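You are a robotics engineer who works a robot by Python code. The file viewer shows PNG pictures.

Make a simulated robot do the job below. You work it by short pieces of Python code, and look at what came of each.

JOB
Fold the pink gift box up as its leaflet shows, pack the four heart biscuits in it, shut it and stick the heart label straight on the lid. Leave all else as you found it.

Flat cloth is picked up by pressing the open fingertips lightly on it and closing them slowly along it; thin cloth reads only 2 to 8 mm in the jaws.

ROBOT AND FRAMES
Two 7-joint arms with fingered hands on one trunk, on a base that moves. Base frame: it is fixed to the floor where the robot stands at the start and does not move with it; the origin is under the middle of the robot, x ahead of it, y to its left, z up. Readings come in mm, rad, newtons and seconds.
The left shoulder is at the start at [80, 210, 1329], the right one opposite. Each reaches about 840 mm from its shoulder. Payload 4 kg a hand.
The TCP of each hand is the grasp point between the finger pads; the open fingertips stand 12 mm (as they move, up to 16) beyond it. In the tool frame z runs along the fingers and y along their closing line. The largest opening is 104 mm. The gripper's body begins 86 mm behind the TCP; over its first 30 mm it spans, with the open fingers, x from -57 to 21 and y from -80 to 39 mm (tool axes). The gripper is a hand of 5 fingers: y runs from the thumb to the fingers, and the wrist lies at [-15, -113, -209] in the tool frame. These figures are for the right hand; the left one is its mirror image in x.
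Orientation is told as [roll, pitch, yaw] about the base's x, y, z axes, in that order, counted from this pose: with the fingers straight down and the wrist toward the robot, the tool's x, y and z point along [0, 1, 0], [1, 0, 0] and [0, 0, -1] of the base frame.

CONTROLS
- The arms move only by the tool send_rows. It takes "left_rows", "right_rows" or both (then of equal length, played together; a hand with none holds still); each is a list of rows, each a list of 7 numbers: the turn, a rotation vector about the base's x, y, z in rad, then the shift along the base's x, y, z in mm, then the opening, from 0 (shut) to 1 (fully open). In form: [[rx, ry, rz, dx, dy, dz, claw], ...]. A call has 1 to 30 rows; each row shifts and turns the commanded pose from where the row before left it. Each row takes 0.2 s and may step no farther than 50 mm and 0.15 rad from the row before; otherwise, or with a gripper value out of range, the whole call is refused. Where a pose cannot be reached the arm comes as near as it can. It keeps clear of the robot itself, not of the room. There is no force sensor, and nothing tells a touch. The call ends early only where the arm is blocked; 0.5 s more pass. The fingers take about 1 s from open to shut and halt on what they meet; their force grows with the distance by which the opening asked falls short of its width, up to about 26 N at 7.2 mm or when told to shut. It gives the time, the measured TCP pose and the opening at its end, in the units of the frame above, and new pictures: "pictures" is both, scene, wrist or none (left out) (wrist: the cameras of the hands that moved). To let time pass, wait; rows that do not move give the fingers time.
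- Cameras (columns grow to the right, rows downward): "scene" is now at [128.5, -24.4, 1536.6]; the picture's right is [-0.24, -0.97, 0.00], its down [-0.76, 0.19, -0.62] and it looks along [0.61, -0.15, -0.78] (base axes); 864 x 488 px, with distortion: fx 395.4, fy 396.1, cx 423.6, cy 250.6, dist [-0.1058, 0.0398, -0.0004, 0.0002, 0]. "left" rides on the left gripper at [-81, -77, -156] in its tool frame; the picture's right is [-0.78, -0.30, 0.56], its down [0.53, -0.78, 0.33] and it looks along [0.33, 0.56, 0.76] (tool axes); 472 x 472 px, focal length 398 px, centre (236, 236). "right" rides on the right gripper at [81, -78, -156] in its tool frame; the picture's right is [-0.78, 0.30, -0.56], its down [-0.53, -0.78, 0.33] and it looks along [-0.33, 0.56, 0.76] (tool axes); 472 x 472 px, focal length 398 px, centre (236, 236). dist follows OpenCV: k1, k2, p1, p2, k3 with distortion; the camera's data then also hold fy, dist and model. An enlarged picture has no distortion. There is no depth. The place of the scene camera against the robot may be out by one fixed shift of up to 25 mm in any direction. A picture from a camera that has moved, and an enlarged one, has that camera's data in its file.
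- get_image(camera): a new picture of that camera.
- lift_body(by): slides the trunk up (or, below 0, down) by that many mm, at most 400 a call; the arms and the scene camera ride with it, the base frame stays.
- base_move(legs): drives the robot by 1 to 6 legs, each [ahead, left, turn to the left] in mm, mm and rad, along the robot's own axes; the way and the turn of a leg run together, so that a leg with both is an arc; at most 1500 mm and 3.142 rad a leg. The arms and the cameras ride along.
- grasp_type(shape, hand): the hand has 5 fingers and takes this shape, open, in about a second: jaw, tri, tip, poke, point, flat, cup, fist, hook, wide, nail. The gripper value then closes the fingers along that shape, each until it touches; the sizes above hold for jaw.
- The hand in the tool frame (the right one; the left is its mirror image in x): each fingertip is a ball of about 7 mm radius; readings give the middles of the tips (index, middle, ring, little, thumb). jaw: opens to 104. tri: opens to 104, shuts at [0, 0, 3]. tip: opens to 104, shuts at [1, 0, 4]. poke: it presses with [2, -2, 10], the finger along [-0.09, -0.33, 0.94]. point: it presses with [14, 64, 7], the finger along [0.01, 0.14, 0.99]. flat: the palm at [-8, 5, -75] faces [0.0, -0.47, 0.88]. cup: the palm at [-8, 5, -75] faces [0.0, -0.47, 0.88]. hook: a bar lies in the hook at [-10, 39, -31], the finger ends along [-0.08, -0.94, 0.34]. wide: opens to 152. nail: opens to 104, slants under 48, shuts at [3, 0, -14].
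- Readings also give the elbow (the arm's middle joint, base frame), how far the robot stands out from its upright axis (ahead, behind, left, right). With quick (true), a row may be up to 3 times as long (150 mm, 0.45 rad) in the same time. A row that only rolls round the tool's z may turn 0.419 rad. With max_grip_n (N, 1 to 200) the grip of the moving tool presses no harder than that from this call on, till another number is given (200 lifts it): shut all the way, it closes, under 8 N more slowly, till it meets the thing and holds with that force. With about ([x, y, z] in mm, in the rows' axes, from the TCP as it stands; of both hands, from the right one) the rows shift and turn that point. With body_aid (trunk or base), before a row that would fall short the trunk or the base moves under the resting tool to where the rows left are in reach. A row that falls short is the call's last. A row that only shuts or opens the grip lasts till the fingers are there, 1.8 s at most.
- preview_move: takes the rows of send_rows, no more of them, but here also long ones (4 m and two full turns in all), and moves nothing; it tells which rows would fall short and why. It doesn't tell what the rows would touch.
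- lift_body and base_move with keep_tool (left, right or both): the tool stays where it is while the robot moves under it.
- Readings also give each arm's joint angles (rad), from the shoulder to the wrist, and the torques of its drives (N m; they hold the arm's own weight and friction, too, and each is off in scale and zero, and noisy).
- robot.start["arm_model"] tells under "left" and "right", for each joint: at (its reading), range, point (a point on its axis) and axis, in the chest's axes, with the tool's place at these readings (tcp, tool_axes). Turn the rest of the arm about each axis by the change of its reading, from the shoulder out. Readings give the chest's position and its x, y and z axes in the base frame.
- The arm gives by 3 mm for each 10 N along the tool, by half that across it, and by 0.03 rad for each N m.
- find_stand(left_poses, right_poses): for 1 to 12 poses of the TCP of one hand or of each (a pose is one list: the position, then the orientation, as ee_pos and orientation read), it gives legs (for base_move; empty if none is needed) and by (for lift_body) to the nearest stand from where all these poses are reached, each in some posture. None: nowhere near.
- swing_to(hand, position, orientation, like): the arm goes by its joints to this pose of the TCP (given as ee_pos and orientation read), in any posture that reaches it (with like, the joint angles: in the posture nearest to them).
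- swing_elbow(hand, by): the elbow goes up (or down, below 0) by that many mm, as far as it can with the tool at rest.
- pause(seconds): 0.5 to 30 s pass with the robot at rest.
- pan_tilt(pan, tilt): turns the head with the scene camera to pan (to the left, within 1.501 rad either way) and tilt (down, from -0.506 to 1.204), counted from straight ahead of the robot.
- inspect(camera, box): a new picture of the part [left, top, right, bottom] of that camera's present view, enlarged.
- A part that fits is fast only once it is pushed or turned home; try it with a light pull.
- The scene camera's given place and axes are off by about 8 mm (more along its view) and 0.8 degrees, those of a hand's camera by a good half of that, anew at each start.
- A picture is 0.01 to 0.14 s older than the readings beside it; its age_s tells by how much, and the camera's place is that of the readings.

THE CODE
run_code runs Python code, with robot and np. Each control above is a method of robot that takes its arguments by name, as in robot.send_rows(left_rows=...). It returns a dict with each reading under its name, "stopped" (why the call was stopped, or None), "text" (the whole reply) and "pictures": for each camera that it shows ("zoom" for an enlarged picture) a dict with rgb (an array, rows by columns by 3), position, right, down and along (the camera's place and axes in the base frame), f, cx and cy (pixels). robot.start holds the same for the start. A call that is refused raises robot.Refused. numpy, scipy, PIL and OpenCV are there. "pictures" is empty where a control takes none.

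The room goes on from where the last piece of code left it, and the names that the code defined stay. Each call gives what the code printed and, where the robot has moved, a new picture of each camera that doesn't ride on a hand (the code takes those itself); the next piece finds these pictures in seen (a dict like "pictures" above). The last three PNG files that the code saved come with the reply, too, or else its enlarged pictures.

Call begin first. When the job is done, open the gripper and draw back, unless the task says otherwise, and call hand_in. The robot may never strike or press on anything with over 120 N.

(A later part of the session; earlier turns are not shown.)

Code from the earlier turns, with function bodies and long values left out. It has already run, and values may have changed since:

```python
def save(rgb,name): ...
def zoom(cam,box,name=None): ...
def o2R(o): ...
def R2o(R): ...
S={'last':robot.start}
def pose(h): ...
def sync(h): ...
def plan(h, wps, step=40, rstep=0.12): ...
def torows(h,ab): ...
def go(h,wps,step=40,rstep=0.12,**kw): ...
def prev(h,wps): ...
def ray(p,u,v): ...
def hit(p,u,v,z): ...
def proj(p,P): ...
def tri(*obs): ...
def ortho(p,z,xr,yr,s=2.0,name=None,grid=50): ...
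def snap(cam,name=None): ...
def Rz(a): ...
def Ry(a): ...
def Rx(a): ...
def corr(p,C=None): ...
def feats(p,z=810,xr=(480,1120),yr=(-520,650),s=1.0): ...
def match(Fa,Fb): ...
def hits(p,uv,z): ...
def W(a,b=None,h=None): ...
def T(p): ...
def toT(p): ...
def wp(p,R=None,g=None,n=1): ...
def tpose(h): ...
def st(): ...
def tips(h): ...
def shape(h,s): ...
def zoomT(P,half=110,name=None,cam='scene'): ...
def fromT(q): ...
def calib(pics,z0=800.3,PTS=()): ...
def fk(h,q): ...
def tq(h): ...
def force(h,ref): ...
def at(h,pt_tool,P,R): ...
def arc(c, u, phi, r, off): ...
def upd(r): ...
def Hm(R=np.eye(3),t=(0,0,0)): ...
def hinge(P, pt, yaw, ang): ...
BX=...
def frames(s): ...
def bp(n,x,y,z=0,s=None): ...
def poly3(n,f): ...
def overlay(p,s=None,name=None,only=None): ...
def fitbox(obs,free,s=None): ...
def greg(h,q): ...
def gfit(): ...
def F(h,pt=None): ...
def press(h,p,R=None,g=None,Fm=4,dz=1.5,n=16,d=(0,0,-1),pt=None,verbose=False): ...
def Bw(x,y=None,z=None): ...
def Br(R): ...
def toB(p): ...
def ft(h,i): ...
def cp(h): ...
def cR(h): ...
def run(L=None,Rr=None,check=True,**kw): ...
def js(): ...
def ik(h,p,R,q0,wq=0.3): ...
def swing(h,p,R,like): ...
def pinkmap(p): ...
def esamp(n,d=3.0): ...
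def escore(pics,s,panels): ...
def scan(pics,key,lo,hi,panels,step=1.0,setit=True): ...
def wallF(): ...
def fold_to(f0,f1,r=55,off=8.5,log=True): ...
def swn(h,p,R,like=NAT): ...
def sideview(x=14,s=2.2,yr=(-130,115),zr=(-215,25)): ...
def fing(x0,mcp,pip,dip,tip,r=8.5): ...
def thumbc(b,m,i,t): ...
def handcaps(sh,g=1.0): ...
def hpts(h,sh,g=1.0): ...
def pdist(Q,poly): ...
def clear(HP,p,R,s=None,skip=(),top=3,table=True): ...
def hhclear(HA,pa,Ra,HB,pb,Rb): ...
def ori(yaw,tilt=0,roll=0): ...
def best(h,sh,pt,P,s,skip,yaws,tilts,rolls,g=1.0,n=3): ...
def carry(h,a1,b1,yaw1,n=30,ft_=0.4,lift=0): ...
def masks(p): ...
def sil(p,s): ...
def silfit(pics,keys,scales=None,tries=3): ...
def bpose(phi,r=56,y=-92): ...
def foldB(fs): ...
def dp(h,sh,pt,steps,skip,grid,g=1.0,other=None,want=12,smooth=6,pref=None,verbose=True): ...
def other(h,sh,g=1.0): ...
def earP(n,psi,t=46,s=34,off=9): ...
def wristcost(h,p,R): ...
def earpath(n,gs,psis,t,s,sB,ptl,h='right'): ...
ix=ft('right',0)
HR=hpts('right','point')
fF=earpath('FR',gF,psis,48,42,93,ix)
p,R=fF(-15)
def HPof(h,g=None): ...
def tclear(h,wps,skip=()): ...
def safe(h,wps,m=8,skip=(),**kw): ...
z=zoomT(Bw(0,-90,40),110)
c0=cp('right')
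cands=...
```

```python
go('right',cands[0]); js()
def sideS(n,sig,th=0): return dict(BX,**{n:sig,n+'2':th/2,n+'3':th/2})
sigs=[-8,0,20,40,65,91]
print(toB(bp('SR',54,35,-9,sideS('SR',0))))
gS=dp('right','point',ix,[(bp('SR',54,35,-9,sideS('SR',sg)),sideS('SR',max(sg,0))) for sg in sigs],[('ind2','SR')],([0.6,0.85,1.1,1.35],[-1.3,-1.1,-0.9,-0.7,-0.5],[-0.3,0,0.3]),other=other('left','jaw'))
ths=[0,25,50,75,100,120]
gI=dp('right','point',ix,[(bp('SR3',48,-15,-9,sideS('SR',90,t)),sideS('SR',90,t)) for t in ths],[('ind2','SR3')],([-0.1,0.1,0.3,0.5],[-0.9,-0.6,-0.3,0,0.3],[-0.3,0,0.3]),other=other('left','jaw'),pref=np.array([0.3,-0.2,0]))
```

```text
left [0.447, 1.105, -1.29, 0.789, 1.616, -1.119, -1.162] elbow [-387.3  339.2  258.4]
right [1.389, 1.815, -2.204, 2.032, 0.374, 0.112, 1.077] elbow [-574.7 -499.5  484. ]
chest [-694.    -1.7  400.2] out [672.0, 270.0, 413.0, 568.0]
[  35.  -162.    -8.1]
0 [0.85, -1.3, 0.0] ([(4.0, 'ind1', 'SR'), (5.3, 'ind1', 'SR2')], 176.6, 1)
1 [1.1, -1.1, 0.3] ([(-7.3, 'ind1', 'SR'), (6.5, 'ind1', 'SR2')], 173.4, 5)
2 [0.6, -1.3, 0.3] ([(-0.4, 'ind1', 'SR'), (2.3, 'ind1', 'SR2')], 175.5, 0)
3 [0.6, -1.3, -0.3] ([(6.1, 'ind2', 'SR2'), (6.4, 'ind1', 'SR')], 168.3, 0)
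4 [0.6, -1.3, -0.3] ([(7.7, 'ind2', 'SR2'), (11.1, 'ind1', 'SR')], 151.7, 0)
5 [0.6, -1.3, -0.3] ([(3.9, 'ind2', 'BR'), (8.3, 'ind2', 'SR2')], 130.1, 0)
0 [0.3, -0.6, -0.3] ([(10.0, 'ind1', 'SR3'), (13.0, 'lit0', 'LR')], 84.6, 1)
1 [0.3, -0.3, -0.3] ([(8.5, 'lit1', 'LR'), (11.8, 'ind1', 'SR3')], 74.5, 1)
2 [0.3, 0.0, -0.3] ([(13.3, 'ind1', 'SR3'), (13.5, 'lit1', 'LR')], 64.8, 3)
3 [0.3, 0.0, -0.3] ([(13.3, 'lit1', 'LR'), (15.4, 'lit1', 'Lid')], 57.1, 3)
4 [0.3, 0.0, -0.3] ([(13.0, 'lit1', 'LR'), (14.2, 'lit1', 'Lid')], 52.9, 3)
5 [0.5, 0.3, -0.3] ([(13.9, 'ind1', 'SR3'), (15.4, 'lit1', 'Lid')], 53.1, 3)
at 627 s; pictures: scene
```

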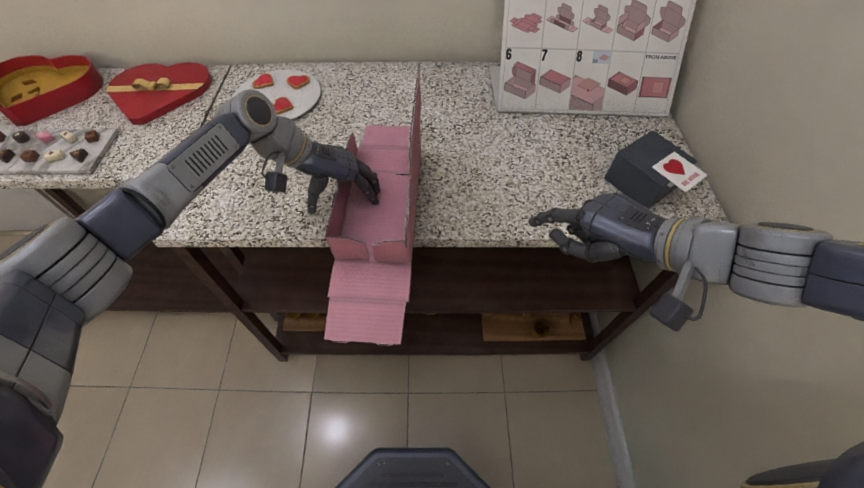

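```python
r=upd(robot.swing_elbow(hand='right',by=-300)); js()
def gpath(keys,gs,Pf,ptl,h='right'):
    gs=np.array(gs,float)
    def f(k):
        R=ori(*[np.interp(k,keys,gs[:,j]) for j in range(3)]); return at(h,ptl,Pf(k),R),R
    return f
fS=gpath([0,30,60,91],[[0.85,-1.3,0],[0.8,-1.15,0],[0.75,-0.9,0],[0.7,-0.6,0]],lambda sg:bp('SR',52,35,-9,sideS('SR',sg)),ix)
for sg in (0,20,40,60,91): print(clear(HR,*fS(sg),sideS('SR',sg),[('ind2','SR')],2))
p,R=fS(-16)
safe('right',[wp(p+[-60,-110,70],ori(0.85,-0.9)),wp(p+[-40,-90,0],R),wp(p,R)],m=5); js()
for sg in (0,15,30,45,60,72,82,90):
    go('right',[wp(*fS(sg),None,3)]); print(sg,F('right',0),tips('right')[0]-(fS(sg)[0]+fS(sg)[1]@ix))
BX['SR']=86; z=zoomT(Bw(0,-90,60),130); print(scan([z],'SR',60,100,['SR','SR3'])); overlay(z,name='a.png');
```

```text
left [0.445, 1.107, -1.299, 0.784, 1.627, -1.114, -1.169] elbow [-380.5  343.3  259. ]
right [1.684, 1.087, -1.731, 2.026, -1.672, 0.77, 2.648] elbow [-660.4 -473.7  264.3]
chest [-694.5   -0.9  401.6] out [672.0, 270.0, 413.0, 546.0]
[(-3.5, 'ind1', 'SR'), (-1.9, 'ind1', 'SR2')]
[(-1.9, 'ind1', 'SR'), (0.3, 'ind1', 'SR2')]
[(-0.2, 'ind1', 'SR'), (1.9, 'ind1', 'SR2')]
[(1.8, 'ind1', 'SR'), (3.2, 'ind1', 'SR2')]
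[(0.2, 'ind0', 'LR'), (2.8, 'ind2', 'BR')]
clearance ((10.5, 'ind1', 'SR'), 25, 27) (173.2, 'ind2', 'ind2')
left [0.445, 1.105, -1.3, 0.787, 1.627, -1.114, -1.168] elbow [-386.6  342.1  262.3]
right [0.36, 0.304, -1.431, 0.384, 0.304, 1.464, 0.175] elbow [-540.8 -258.5  115.9]
chest [-694.4   -0.5  401.2] out [672.0, 270.0, 413.0, 328.0]
0 [ 0.8  0.6 -0.1] [-0.5  1.4 -0.3]
15 [ 1.3  0.8 -1.5] [-0.1 -0.3 -3.1]
30 [ 0.5  0.2 -2.8] [-0.2  2.4 -1.6]
45 [-0.1  0.9 -2. ] [-2.1  0.6  1.5]
60 [ 0.2  1.4 -1.6] [-1.3  0.2 -1. ]
72 [-0.2  0.4 -1.5] [-2.   0.6  2.8]
82 [-0.5  0.7 -1.1] [-1.8 -0.4  1.9]
90 [ 1.   2.1 -1. ] [-3.  -0.8  2.6]
(87.0, 0.36)
at 645 s; pictures: scene, a.png
```

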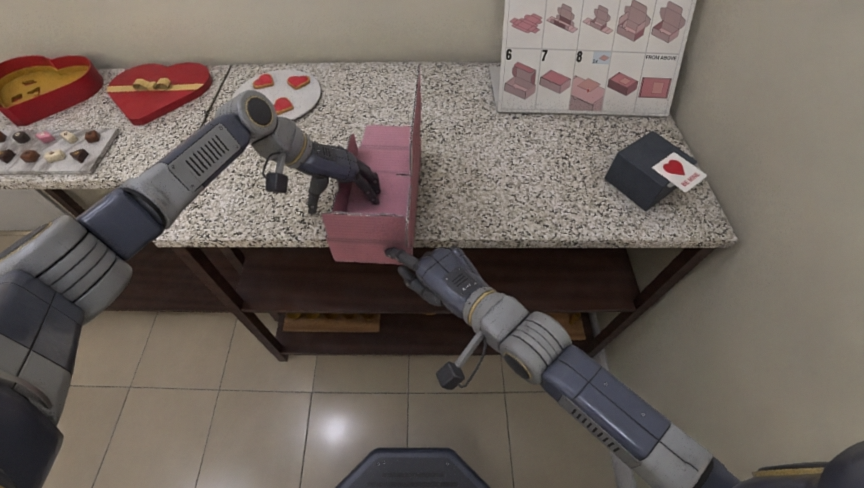

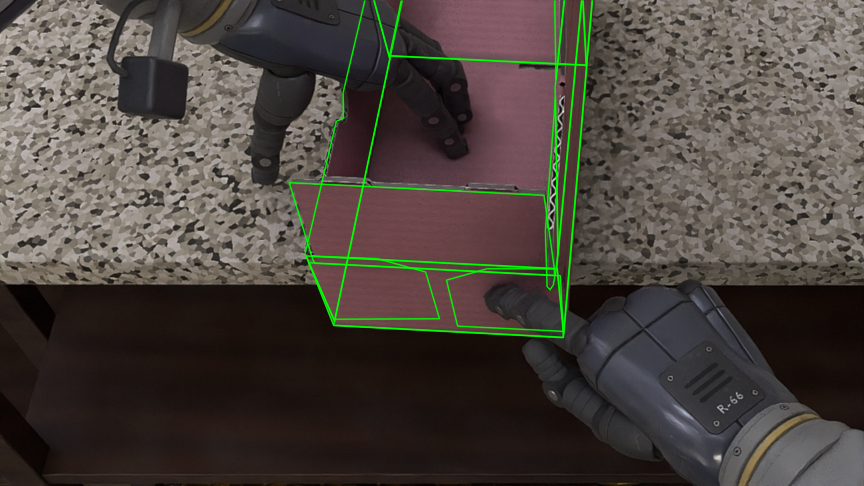

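```python
fI=gpath([0,25,50,75,100,120],[[0.35,-0.6,-0.3],[0.3,-0.3,-0.3],[0.3,-0.05,-0.3],[0.3,0,-0.3],[0.3,0,-0.3],[0.35,0.15,-0.3]],lambda t:bp('SR3',48,-15,-9,sideS('SR',91,t)),ix)
p,R=fI(-12); p0,R0_=fS(84)
w=[wp(p0,R0_),wp(at('right',ix,bp('SR',58,-12,-9,sideS('SR',82)),R),R),wp(p,R)]
BX['SR']=82; print(tclear('right',w,[('ind2','SR'),('ind2','SR2'),('ind2','SR3')]))
go('right',w,step=15); js()
ims=[]
for t in (5,25,45,65,85):
    go('right',[wp(*fI(t-10)),wp(*fI(t),None,2)]); print(t,F('right',0),tips('right')[0]-(fI(t)[0]+fI(t)[1]@ix))
    if t in (45,85): z=zoomT(Bw(0,-90,60),120); ims.append(overlay(z,sideS('SR',91,t),only=['SR','SR2','SR3']))
save(np.vstack(ims),'a.png'); snap('right','b.png');
```

```text
(((-0.6, 'ind1', 'SR3'), 11, 12), (88.4, 'ind1', 'cam0'))
left [0.447, 1.107, -1.299, 0.787, 1.627, -1.112, -1.164] elbow [-384.   343.5  261. ]
right [0.414, 0.204, -1.642, 1.826, -0.965, -1.276, 0.96] elbow [-564.4 -252.6  104.2]
chest [-692.8   -0.4  399.9] out [672.0, 270.0, 414.0, 316.0]
5 [ 0.6  0.4 -1.2] [-0.8  1.9  0.6]
25 [-1.5  0.3 -0.9] [-3.5  1.2 -2. ]
45 [-1.6 -0.3  0.2] [-2.1  2.4  0.5]
65 [-2.4 -0.4  1.5] [-0.9  2.6  1.1]
85 [-0.1  0.2  0.9] [0.8 2.1 3.5]
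at 659 s; pictures: scene, a.png, b.png
```

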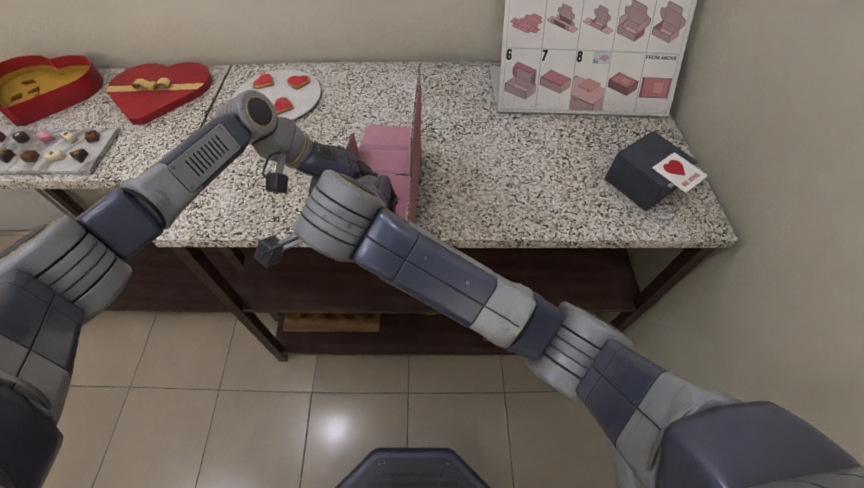

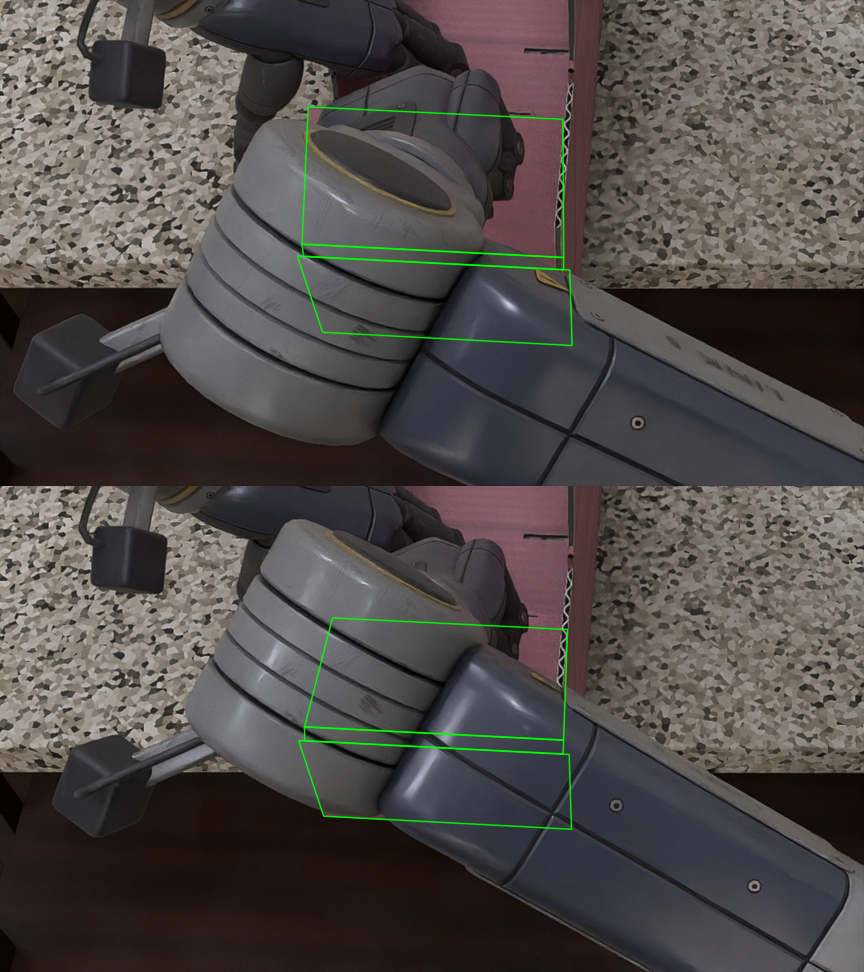

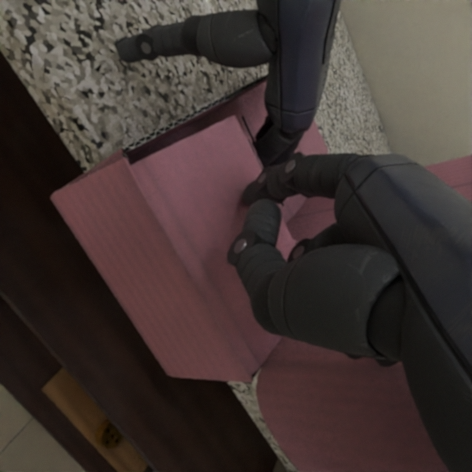

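```python
fI=gpath([0,25,50,75,90,130],[[0.35,-0.6,-0.3],[0.3,-0.3,-0.3],[0.3,-0.05,-0.3],[0.3,0,-0.3],[0.3,0,-0.3],[0.3,0.3,-0.3]],lambda t:bp('SR3',48,-15,-9,sideS('SR',91,t)),ix)
ims=[]
for t in (100,115,130):
    go('right',[wp(*fI(t-7)),wp(*fI(t),None,2)]); print(t,F('right',0),tips('right')[0]-(fI(t)[0]+fI(t)[1]@ix))
    w=toT(snap('right')); ims.append(overlay(w,sideS('SR',91,t),only=['SR','SR2','SR3']))
save(np.hstack(ims),'a.png')
go('right',[wp(*fI(t)) for t in (120,110,100,90)]); go('right',[wp(cp('right')+[0,0,30],None,None,2),wp(cp('right')+[-20,0,70],None,None,2)]); w=toT(snap('right','b.png'))
```

```text
100 [-0.8  0.1  1.2] [1.2 0.8 0.3]
115 [ 0.3 -0.1  1. ] [0.1 1.6 0.6]
130 [0.2 0.1 2.1] [-0.1  0.6  0.7]
at 669 s; pictures: scene, a.png, b.png
```

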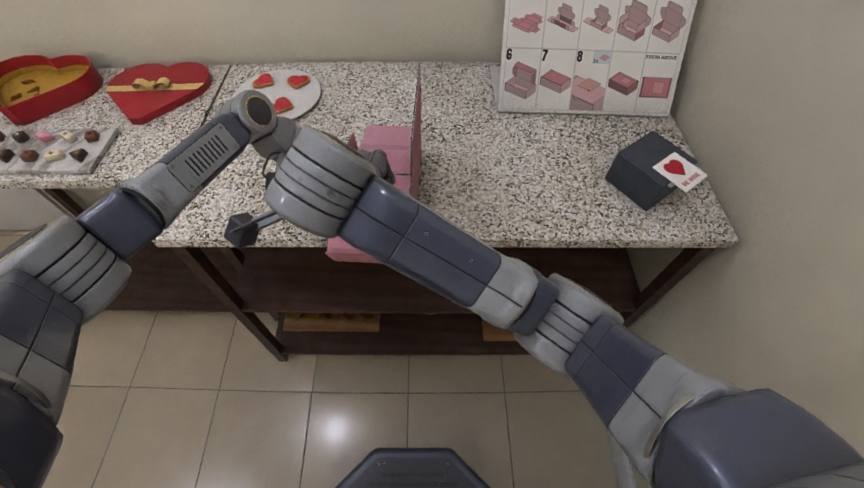

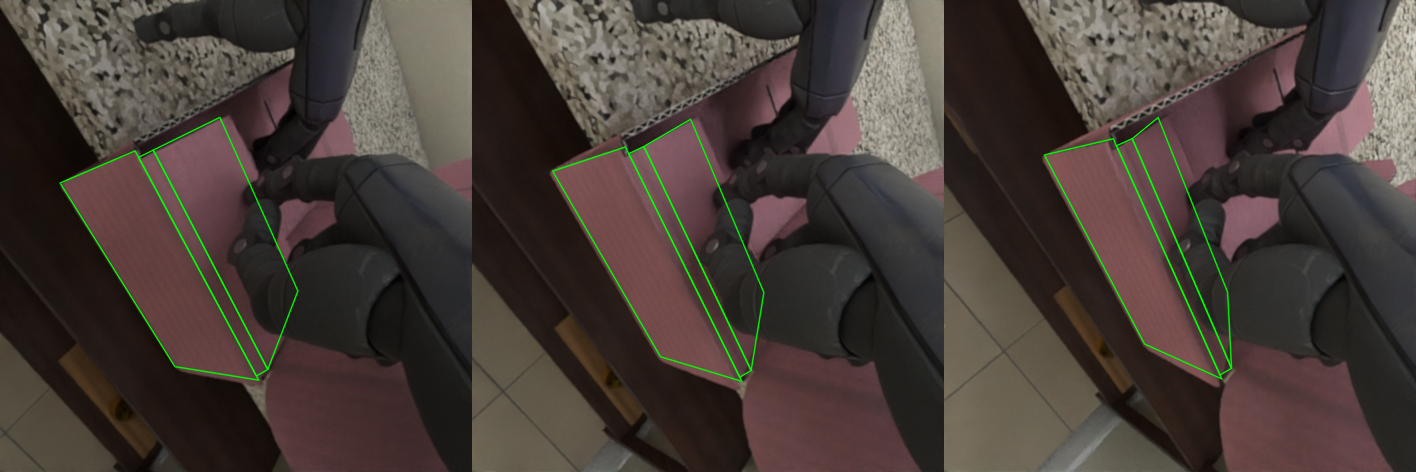

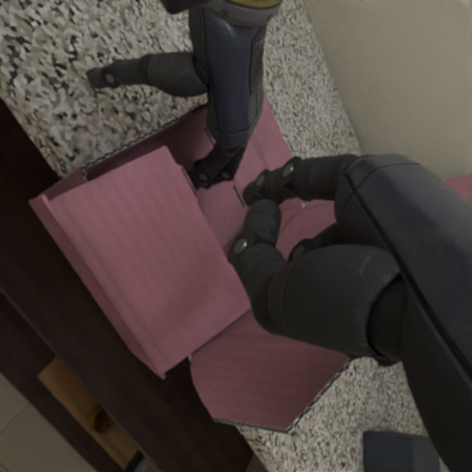

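```python
BX.update(SR=64,SR2=42,SR3=42)
overlay(w,name='b.png')
fitbox([(w,'SR3',(66.5,-61),(165,146)),(w,'SR',(69.5,-67),(42,194)),(w,'SR',(69.5,67),(165,378)),(w,'SR3',(0,-64),(54,196))],['SR','SR2','SR3'])
overlay(w,name='a.png')
def jawpose(h,n,sig,th,tilt,r=46,x0=0,gapT=0,offF=8.5,yawd=0):
    s=sideS(n,sig,th); sgn=1 if n=='SL' else -1
    Pf=toB(bp(n+'3',r,0,-offF,s)); f=frames(s)[n]
    R=Br(ori(-sgn*np.pi/2+yawd,tilt)); ty=R[:,1]
    Pf=Bw(x0,Pf[1],Pf[2])
    # thumb on outer face
    nrm=f[:3,2]; L=((Pf-f[:3,3])@nrm+9+gapT)/(ty@nrm); L=float(np.clip(L,15,118))
    g=(L-15)/103; p=Pf-ty*L/2-R[:,2]*3.5
    return p,R,g
seq=[(64,84,-0.3,40),(78,94,-0.35,25),(91,105,-0.35,8),(91,120,-0.3,1),(91,135,-0.2,0),(91,150,-0.1,0),(91,165,0,0),(91,180,0,0)]
for sg,t,tl,gp in seq:
    p,R,g=jawpose('right','SR',sg,t,tl,x0=-12,gapT=gp); HP=hpts('right','jaw',g)
    print(sg,t,toB(p),round(g,2),clear(HP,p,R,sideS('SR',sg,t),[('ind2','SR3'),('mid2','SR3'),('ring2','SR3'),('th2','SR')],3),hhclear(HP,p,R,*other('left','jaw')))
```

```text
{'SR': 68.0, 'SR2': 35.1, 'SR3': 19.4} res [-1.  -1.2 -0.6 -1.2 -2.5 -3.2 -0.9 -1.9]
64 84 [ -12.  -150.7   90.3] 0.82 [(14.5, 'mid1', 'SR3'), (20.6, 'palm3', 'LR'), (28.1, 'lit2', 'Lid')] (74.2, 'ind0', 'cam0')
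78 94 [ -12.  -115.9   77.9] 0.69 [(16.6, 'ind1', 'SR3'), (18.9, 'palm3', 'LR'), (23.9, 'lit0', 'Lid')] (69.1, 'ind0', 'cam0')
91 105 [-12.  -90.6  60.6] 0.57 [(11.8, 'th2', 'FR'), (14.2, 'lit2', 'SR3'), (16.1, 'th2', 'BR')] (53.2, 'ind1', 'ind0')
91 120 [-12.  -88.1  51.4] 0.47 [(4.8, 'th2', 'FR'), (11.1, 'th2', 'BR'), (11.8, 'lit2', 'SR3')] (51.8, 'mid0', 'ind0')
91 135 [-12.  -90.   43.7] 0.39 [(3.7, 'th2', 'FR'), (10.1, 'lit2', 'SR3'), (10.6, 'th1', 'SR')] (50.9, 'mid0', 'ind0')
91 150 [-12.  -93.7  37.1] 0.31 [(3.6, 'th2', 'FR'), (8.1, 'lit2', 'SR3'), (8.8, 'th1', 'SR')] (48.9, 'cam0', 'cam0')
91 165 [-12.  -98.5  32.1] 0.2 [(3.5, 'th2', 'FR'), (6.0, 'lit2', 'SR3'), (6.9, 'th1', 'SR')] (38.4, 'cam0', 'cam0')
91 180 [ -12.  -104.3   27.6] 0.09 [(2.1, 'ind2', 'FR'), (2.2, 'lit2', 'SR3'), (3.9, 'mid2', 'BR')] (43.4, 'cam0', 'cam0')
at 669 s; pictures: b.png, a.png
```

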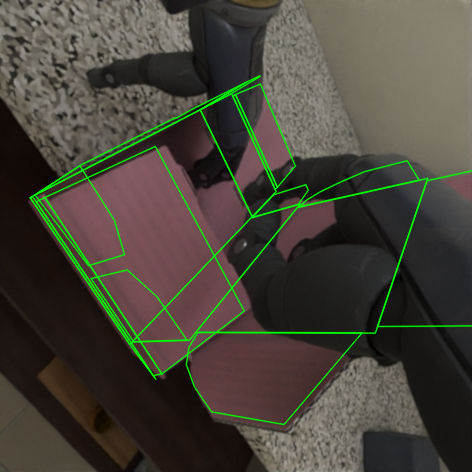

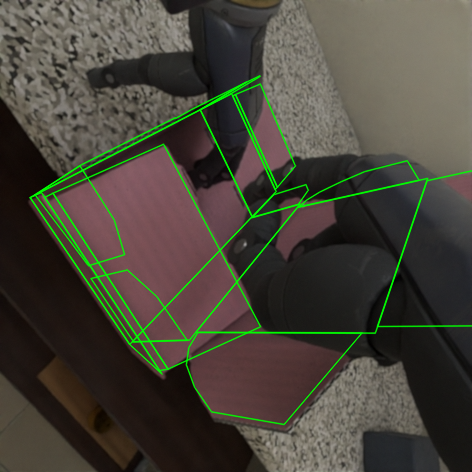

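```python
BX.update(SR=66,SR2=38,SR3=38)
p,R,g=jawpose('right','SR',66,76,-0.3,x0=-12,gapT=40)
safe('right',[wp(p+[-10,0,60],R)],m=5); shape('right','jaw')
go('right',[wp(p+[-5,0,30],R,g,3)])
def rollseq(h,n,seq,x0,sub=3,**kw):
    out=[]
    for a,b in zip(seq[:-1],seq[1:]):
        for i in range(1,sub+1):
            v=np.array(a)+(np.array(b)-np.array(a))*i/sub; p,R,g=jawpose(h,n,v[0],v[1],v[2],x0=x0,gapT=v[3],**kw); out.append(wp(p,R,g))
    return out
seq=[(66,76,-0.3,40),(78,92,-0.35,25),(91,105,-0.35,8),(91,120,-0.3,1),(91,135,-0.2,0),(91,150,-0.1,0),(91,165,0,0),(91,180,0,0)]
go('right',[wp(p,R,g,3)]+rollseq('right','SR',seq[:3],-12)); ims=[overlay(toT(snap('right')),sideS('SR',91,105),only=['SR','SR2','SR3'])]; print(toB(tips('right'))[[0,1,4]].ravel(),F('right'))
go('right',rollseq('right','SR',seq[2:5],-12)); ims.append(overlay(toT(snap('right')),sideS('SR',91,135),only=['SR','SR2','SR3'])); print(toB(tips('right'))[[0,1,4]].ravel(),F('right'))
go('right',rollseq('right','SR',seq[4:6],-12)); ims.append(overlay(toT(snap('right')),sideS('SR',91,150),only=['SR','SR2','SR3'])); print(toB(tips('right'))[[0,1,4]].ravel(),F('right'))
save(np.hstack(ims),'a.png'); snap('left','b.png'); js()
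```

```text
clearance ((24.0, 'lit0', 'Lid'), 0, 6) (62.1, 'ind2', 'cam0')
[ -19.4  -54.    69.6   -2.4  -53.8   70.1  -12.5 -124.8   45.1] [ 0.5 -0.2 -0.3]
[ -19.2  -64.7   46.7   -1.2  -64.8   46.8  -13.3 -115.4   38. ] [-0.8  1.1  2.9]
[ -19.1  -69.9   34.6   -2.   -69.6   35.9  -13.1 -113.5   33.1] [-0.8 -0.5  2.3]
left [0.447, 1.107, -1.3, 0.791, 1.625, -1.112, -1.161] elbow [-381.5  341.7  262.7]
right [-0.199, 0.618, -0.892, 1.408, -0.201, -1.478, 1.122] elbow [-450.1 -194.6  149. ]
chest [-694.5   -0.9  401.4] out [673.0, 270.0, 414.0, 286.0]
at 681 s; pictures: scene, a.png, b.png
```

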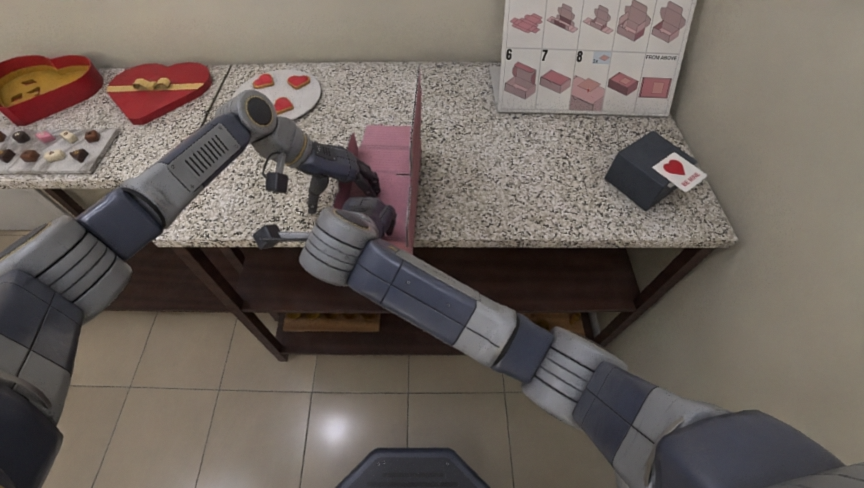

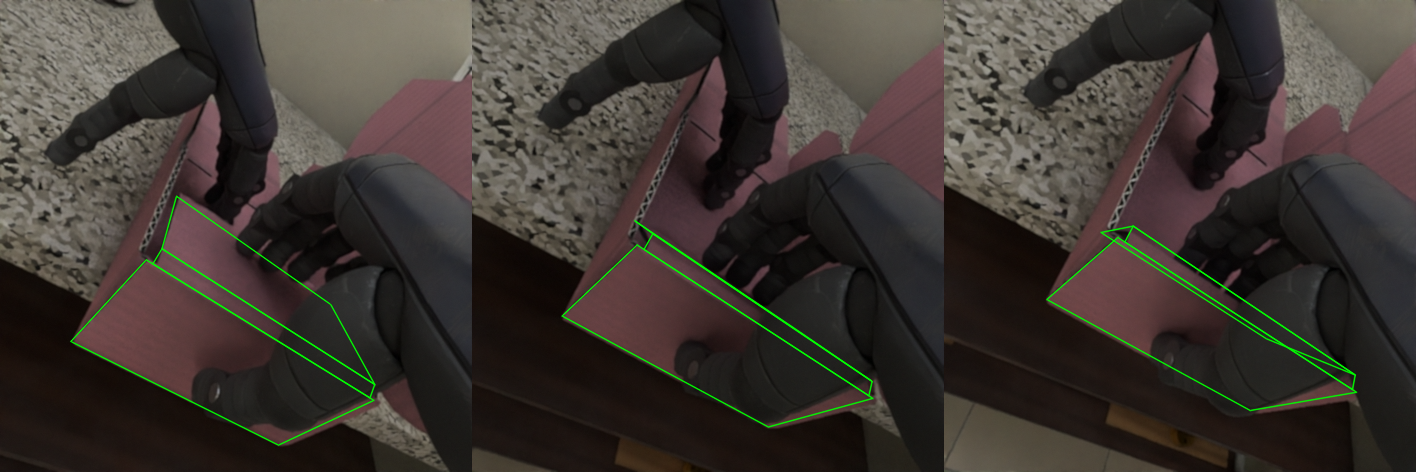

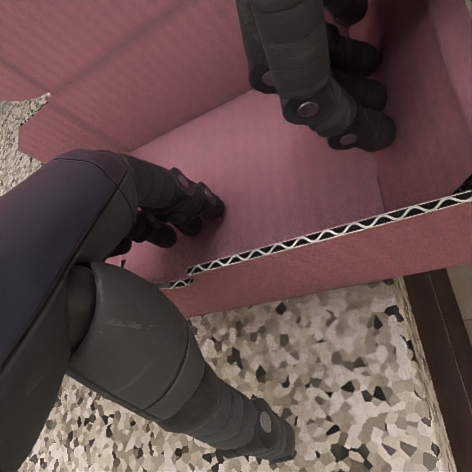

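```python
ims=[]
go('right',rollseq('right','SR',seq[5:7],-12),max_grip_n=15); print(toB(tips('right'))[[0,1,4]].ravel(),F('right'),S['last']['right_finger_gap']); ims.append(zoom('left',[272,50,472,250])['rgb'])
go('right',rollseq('right','SR',seq[6:8],-12)+[wp(None,None,None,2)]); print(toB(tips('right'))[[0,1,4]].ravel(),F('right'),S['last']['right_finger_gap']); ims.append(zoom('left',[272,50,472,250])['rgb'])
ims.append(snap('right')['rgb'])
save(np.hstack(ims),'a.png')
```

```text
[ -19.3  -79.3   30.8   -2.2  -79.3   31.3  -15.  -112.9   32. ] [0.8 1.9 2.7] 23.5
[ -19.8  -82.3   30.9   -2.5  -82.5   31.3  -14.8 -114.6   32.2] [6.  1.6 8.6] 21.8
at 685 s; pictures: scene, a.png
```

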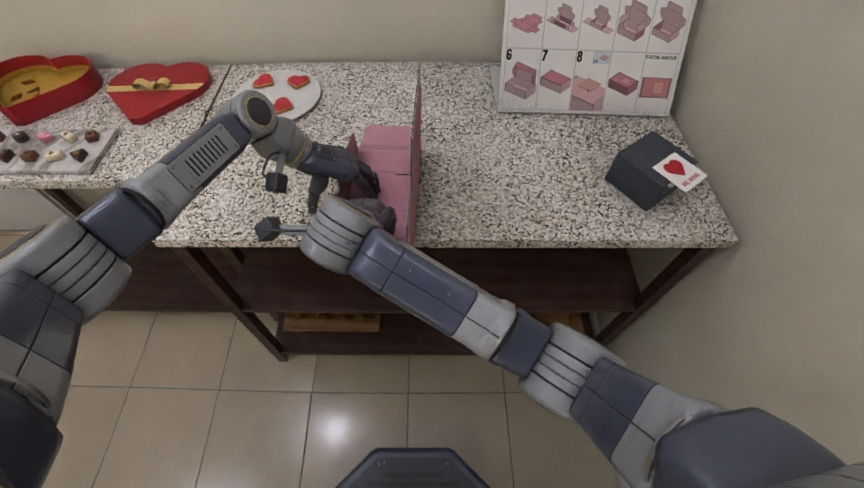

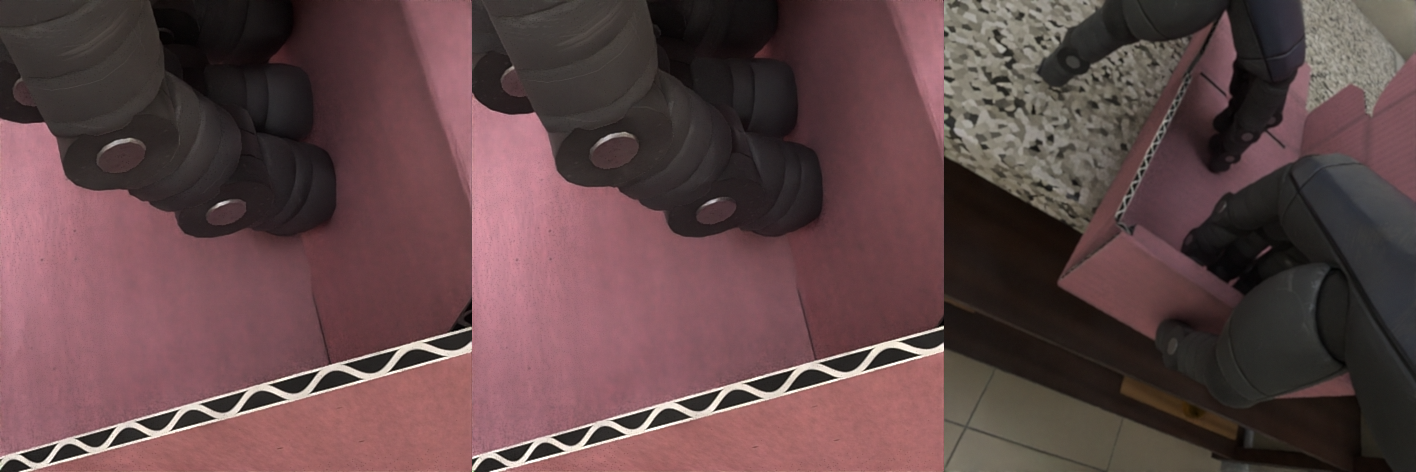

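```python
wl=dict(zoom('left',[330,110,430,210],'a.png')); wl['cam']='left'; wl=toT(wl)
wr=dict(zoom('right',[130,170,290,330],'b.png')); wr['cam']='right'; wr=toT(wr)
wl0=toT(snap('left')); overlay(wl0,sideS('SR',91,163),'c.png')
for uv in [(272+(790-472)*200/472,50+250*200/472),(272+(815-472)*200/472,50+358*200/472)]: print([toB(hit(wl0,*uv,h)) for h in (1.8,5,8)])
```

```text
[array([-12.5, -79.3,   1.8]), array([-14.4, -79.6,   5. ]), array([-16.2, -79.9,   8. ])]
[array([-35.3, -79. ,   1.8]), array([-36.8, -79.3,   5. ]), array([-38.2, -79.6,   8. ])]
at 688 s; pictures: a.png, b.png, c.png
```

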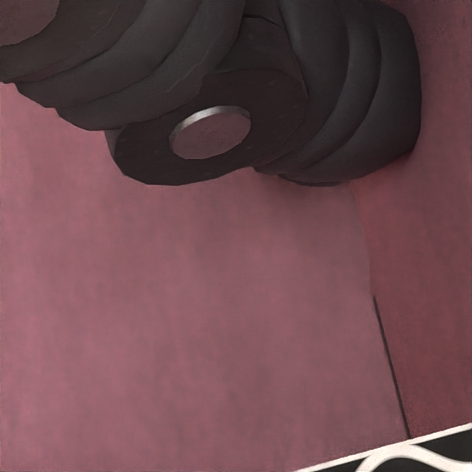

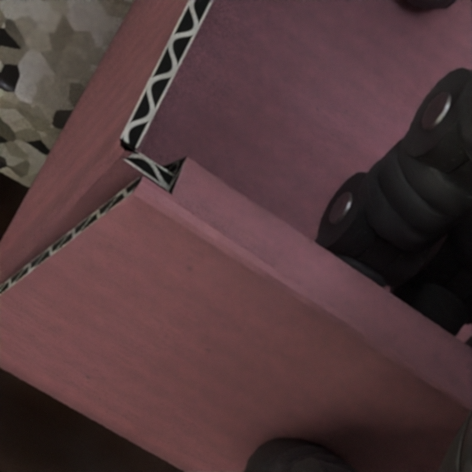

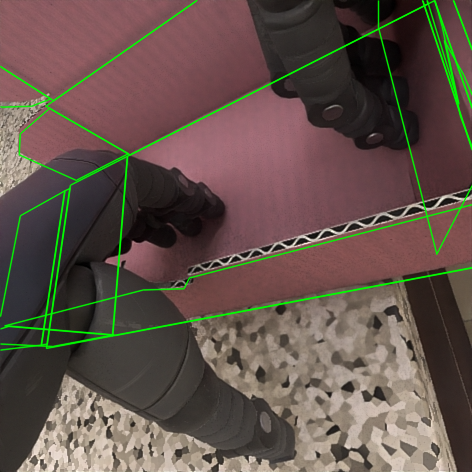

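```python
def rep(h='right'): print(toB(tips(h))[[0,1,4]].ravel(),F(h),S['last'][h+'_finger_gap'])
p=cp('right'); R=cR('right'); ims=[]
go('right',[wp(p+[2,0,5],R,0.09,3)],max_grip_n=26); rep(); ims.append(zoom('left',[272,50,472,250])['rgb'])
go('right',[wp(p+[1,0,8],Br(ori(np.pi/2,-0.08)),0.03,3),wp(None,None,0.0,2)]); rep(); ims.append(zoom('left',[272,50,472,250])['rgb'])
ims.append(zoom('right',[130,170,290,330])['rgb'])
save(np.hstack(ims),'a.png')
```

```text
[ -19.7  -85.1   32.    -1.7  -86.    31.6  -13.2 -114.6   33.4] [2.4 0.4 3.3] 19.4
[ -21.4  -94.5   31.7   -2.   -93.8   31.7  -14.5 -112.7   32.1] [-2.6 -1.7 -3.5] 8.9
at 693 s; pictures: scene, a.png
```

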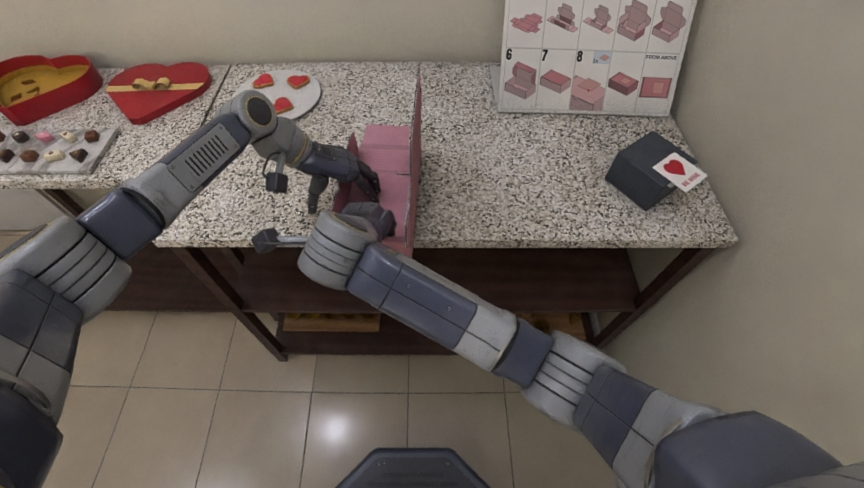

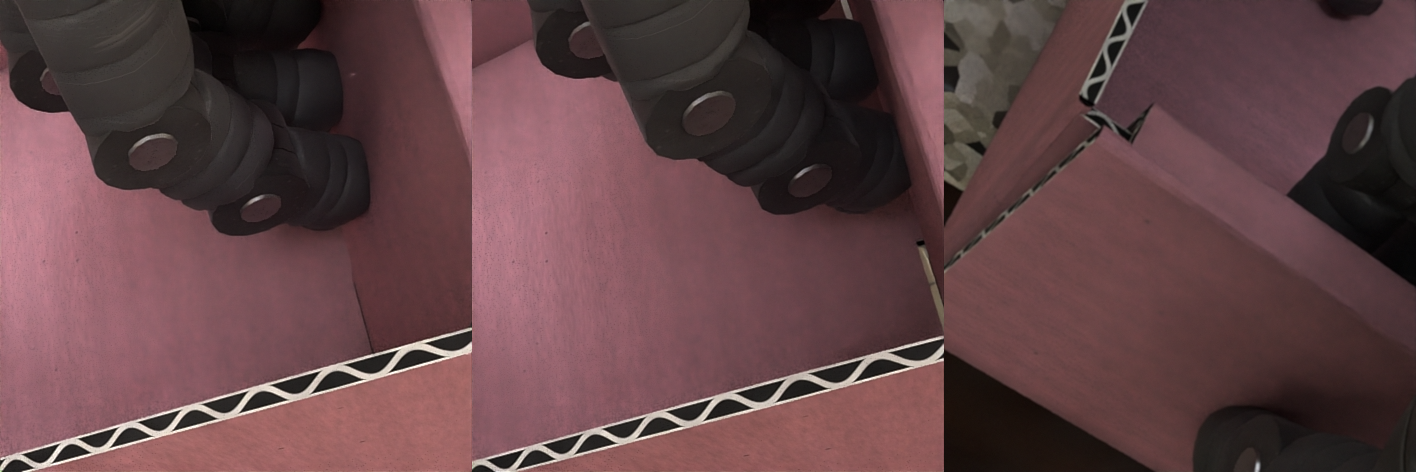

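```python
go('right',[wp(p+[1,0,2],Br(ori(np.pi/2,0.03)),0.0,3)]); rep(); ims=[zoom('left',[372,90,472,190])['rgb']]
go('right',[wp(p+[1,0,4],None,0.15,2),wp(None,None,0.4,3),wp(None,None,0.4,2)]); rep(); ims.append(zoom('left',[372,90,472,190])['rgb'])
go('right',[wp(p+[0,0,80],None,0.4,3)]); ims.append(zoom('left',[272,50,472,250])['rgb'])
save(np.hstack(ims),'a.png'); snap('right','b.png');
```

```text
[ -18.9  -94.6   32.1   -3.5  -92.6   32.1  -13.9 -111.4   32.5] [-0.9  2.   6.7] 9.7
[ -17.6  -76.4   27.8   -0.7  -75.9   27.6  -11.8 -131.9   29.1] [-0.3  0.1 -0.1] 41.2
at 701 s; pictures: scene, a.png, b.png
```

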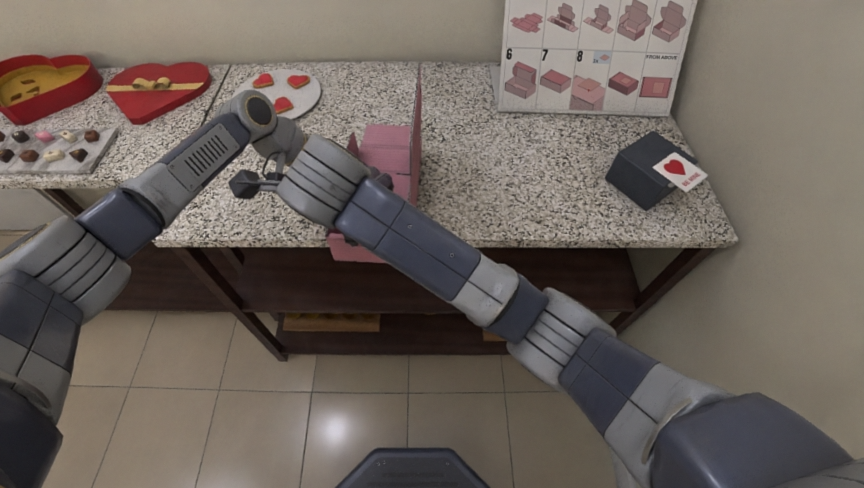

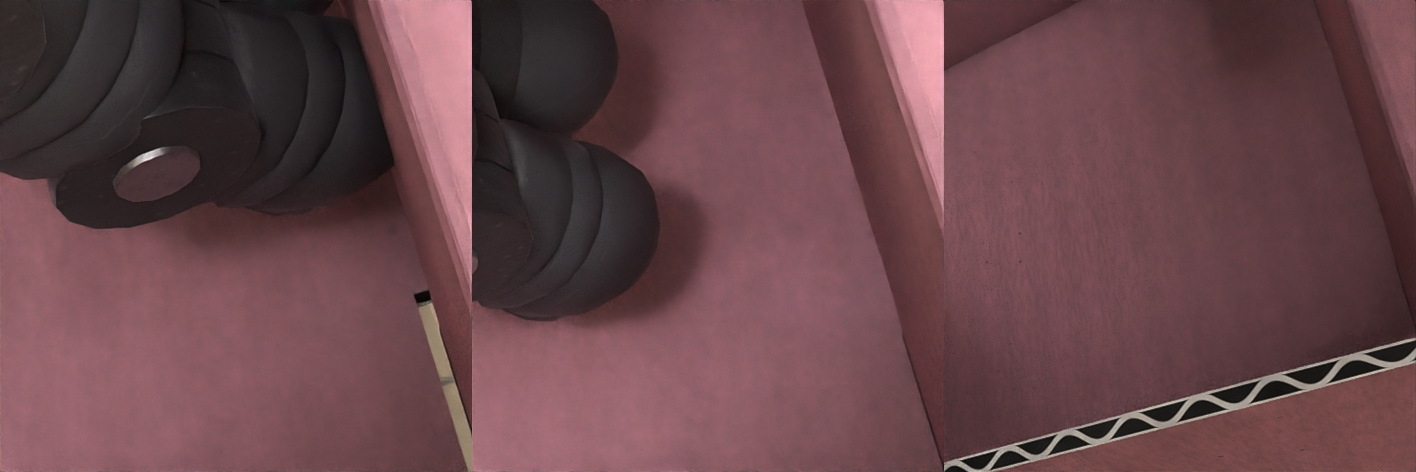

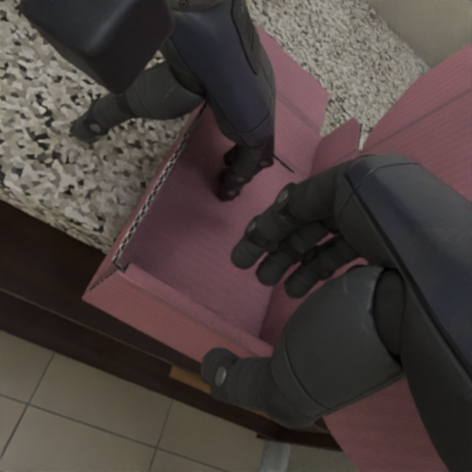

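```python
BX.update(SR=90,SR2=90,SR3=88,FR=90,BR=90)
go('left',[wp(cp('left')+[0,0,25]),wp(cp('left')+[-5,20,110]),wp([-200,330,200],ori(-0.6))])
R=Br(ori(np.pi/2,0))
go('right',[wp(Bw(-12,-104.5,40),R,0.4,4)]); go('right',[wp(None,None,0.15,2),wp(None,None,0.0,3)],max_grip_n=22); rep()
carry('right',-60,20,-45,n=15,ft_=1)
z=zoomT(Bw(0,30,60),230); silfit([z],['a','b','yaw']); overlay(z,name='a.png')
carry('right',-50,-10,0,n=15,ft_=1)
z=zoomT(Bw(0,30,60),230); silfit([z],['a','b','yaw','B','Lid'],[5,5,4,3,3]); overlay(z,name='b.png'); js()
```

```text
[ -20.   -93.5   34.4   -3.   -93.9   35.6  -14.1 -112.2   37.3] [-0.1  0.2 -0.4] 10.5
{'a': -46.7, 'b': 10.0, 'yaw': -53.3}
{'a': -49.2, 'b': -11.2, 'yaw': -0.1, 'B': 90.7, 'Lid': -1.5}
left [1.306, 1.271, -1.232, 1.648, 1.501, -1.306, -0.353] elbow [-561.8  488.3  302.8]
right [0.063, 1.285, -0.726, 0.082, 1.356, -1.475, -1.826] elbow [-332.7 -239.9  299.4]
chest [-691.5    0.1  402.1] out [704.0, 270.0, 558.0, 305.0]
at 720 s; pictures: scene, a.png, b.png
```

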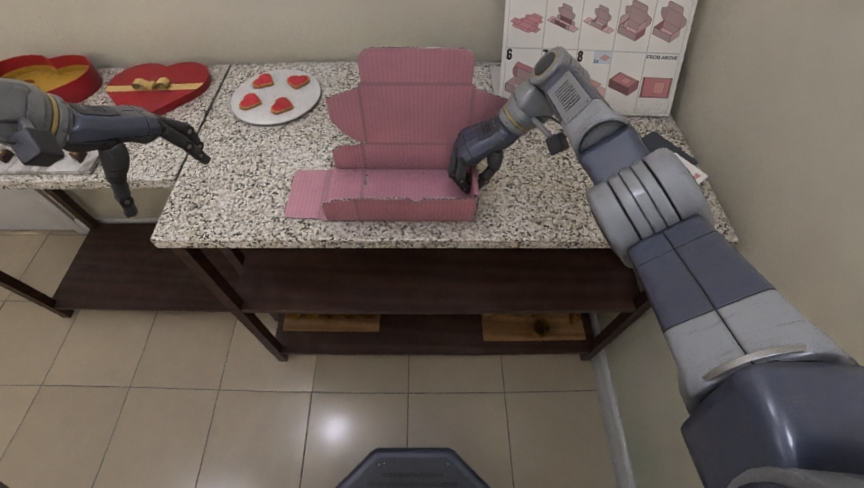

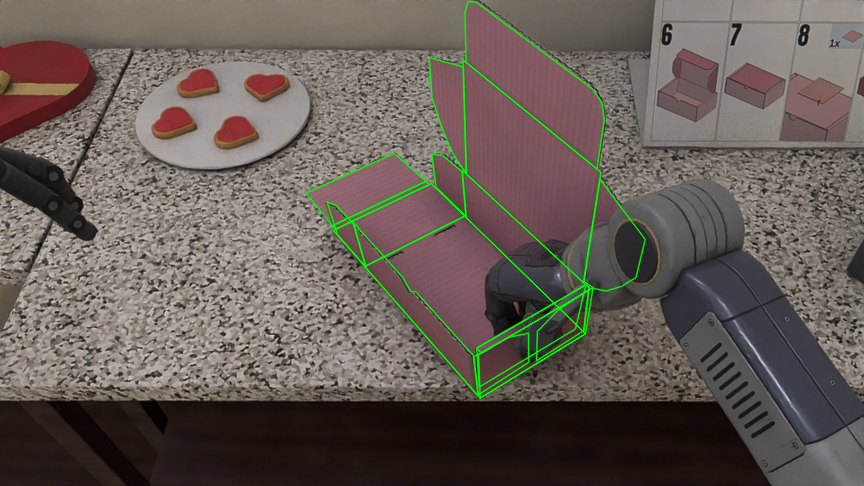

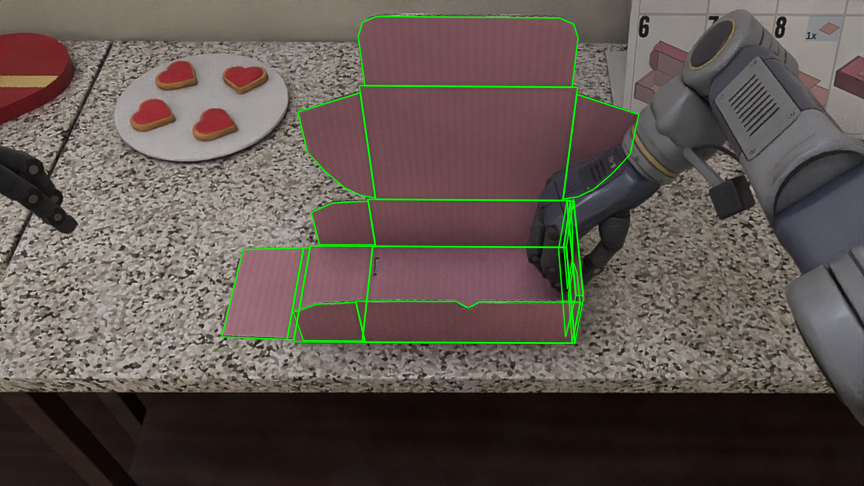

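```python
go('right',[wp(None,None,0.2,2),wp(None,None,0.45,2)]); go('right',[wp(cp('right')+[-10,0,90]),wp([-200,-250,180],ori(0.7))])
def camlook(h,target,dist,R):
    sg=1 if h=='right' else -1; c=np.array([81*sg,-78,-156.]); al=np.array([-0.33*sg,0.56,0.76])
    rt=np.array([-0.78,0.30*sg,-0.56*sg]); dn=np.array([-0.53*sg,-0.78,0.33])
    d=al+(-0.25*sg)*rt-0.2*dn; d/=np.linalg.norm(d)
    return np.array(target)-R@(c+d*dist)
Rl=ori(-0.55,-0.1); pl_=camlook('left',Bw(0,-100,10),330,Rl); print(pl_)
safe('left',[wp(pl_,Rl)],m=15)
w=toT(snap('left')); zz_=zoomT(Bw(0,-100,25),75,'a.png',cam='left'); overlay(w,name='b.png'); z=zoomT(Bw(0,-100,30),70,'c.png')
```

```text
[-125.1   19.6  102.7]
clearance ((47.6, 'ind2', 'F'), 22, 23) (201.8, 'cam0', 'ind0')
at 731 s; pictures: scene, a.png, b.png, c.png
```

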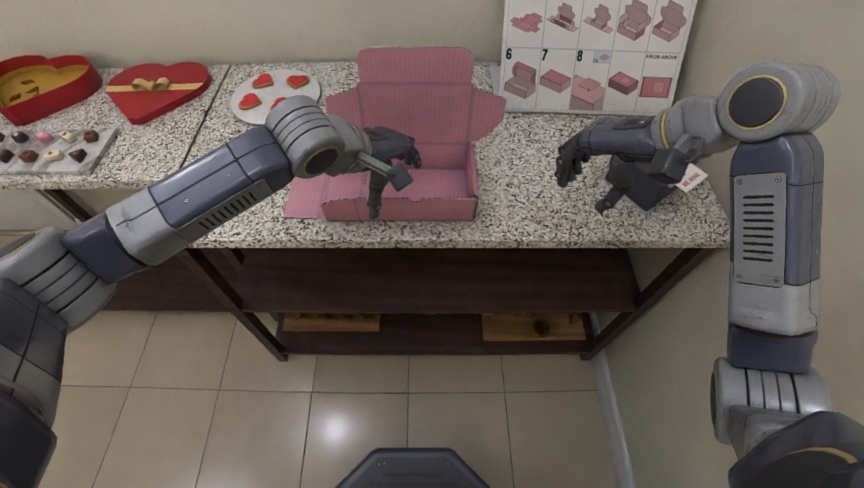

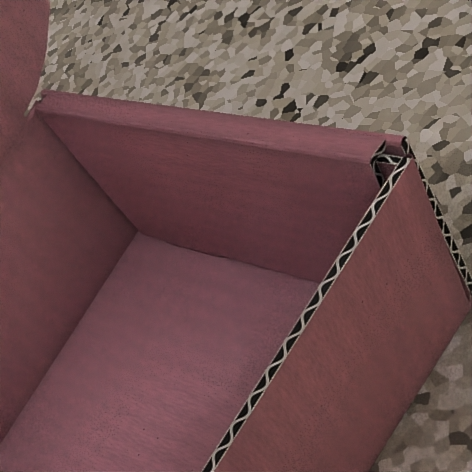

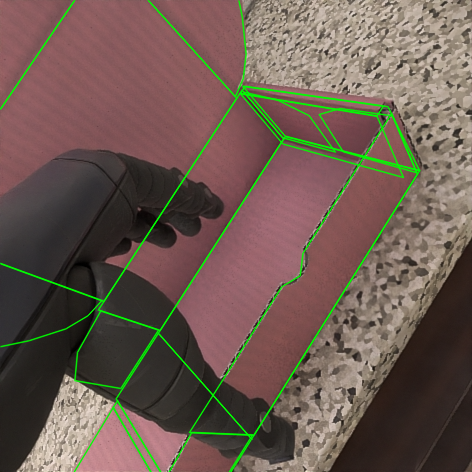

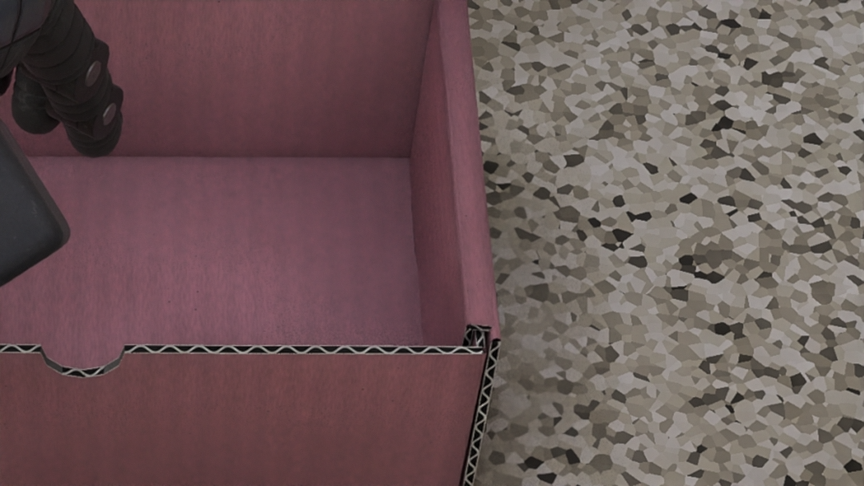

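```python
BX['F']=90
safe('left',[wp([-200,200,170],ori(-0.6)),wp([-220,330,200],ori(-0.6))])
R=Br(ori(0,0))
safe('right',[wp(Bw(-67,8,130)+[-20,-40,0],Br(ori(0.2)),0.45),wp(Bw(-67,8,100),R),wp(Bw(-67,8,40),R,None,3)],m=5)
go('right',[wp(None,None,0.15,2),wp(None,None,0.0,3)],max_grip_n=24); rep()
carry('right',-80,-40,50,n=16,ft_=1)
z=zoomT(Bw(0,30,60),230); silfit([z],['a','b','yaw']); overlay(z,name='a.png')
carry('right',-100,-58,93,n=16,ft_=1)
z=zoomT(Bw(0,30,60),230); silfit([z],['a','b','yaw']); overlay(z,name='b.png'); js()
```

```text
clearance ((44.3, 'ind2', 'F'), 0, 23) (217.0, 'cam0', 'ind0')
clearance ((21.0, 'th2', 'F'), 20, 23) (182.1, 'cam0', 'ind1')
[-58.1  16.7  38.4 -57.1  -1.4  38.4 -68.9  10.9  42.1] [-0.3  0.5  0.5] 8.9
{'a': -60.7, 'b': -57.8, 'yaw': 28.1}
{'a': -106.2, 'b': -57.6, 'yaw': 101.0}
left [1.365, 1.246, -1.23, 1.703, 1.501, -1.325, -0.361] elbow [-575.2  489.1  300.3]
right [0.136, 1.236, -0.908, 0.253, 1.459, -1.646, -1.965] elbow [-338.6 -263.1  291.3]
chest [-691.1    0.4  400. ] out [698.0, 270.0, 558.0, 330.0]
at 752 s; pictures: scene, a.png, b.png
```

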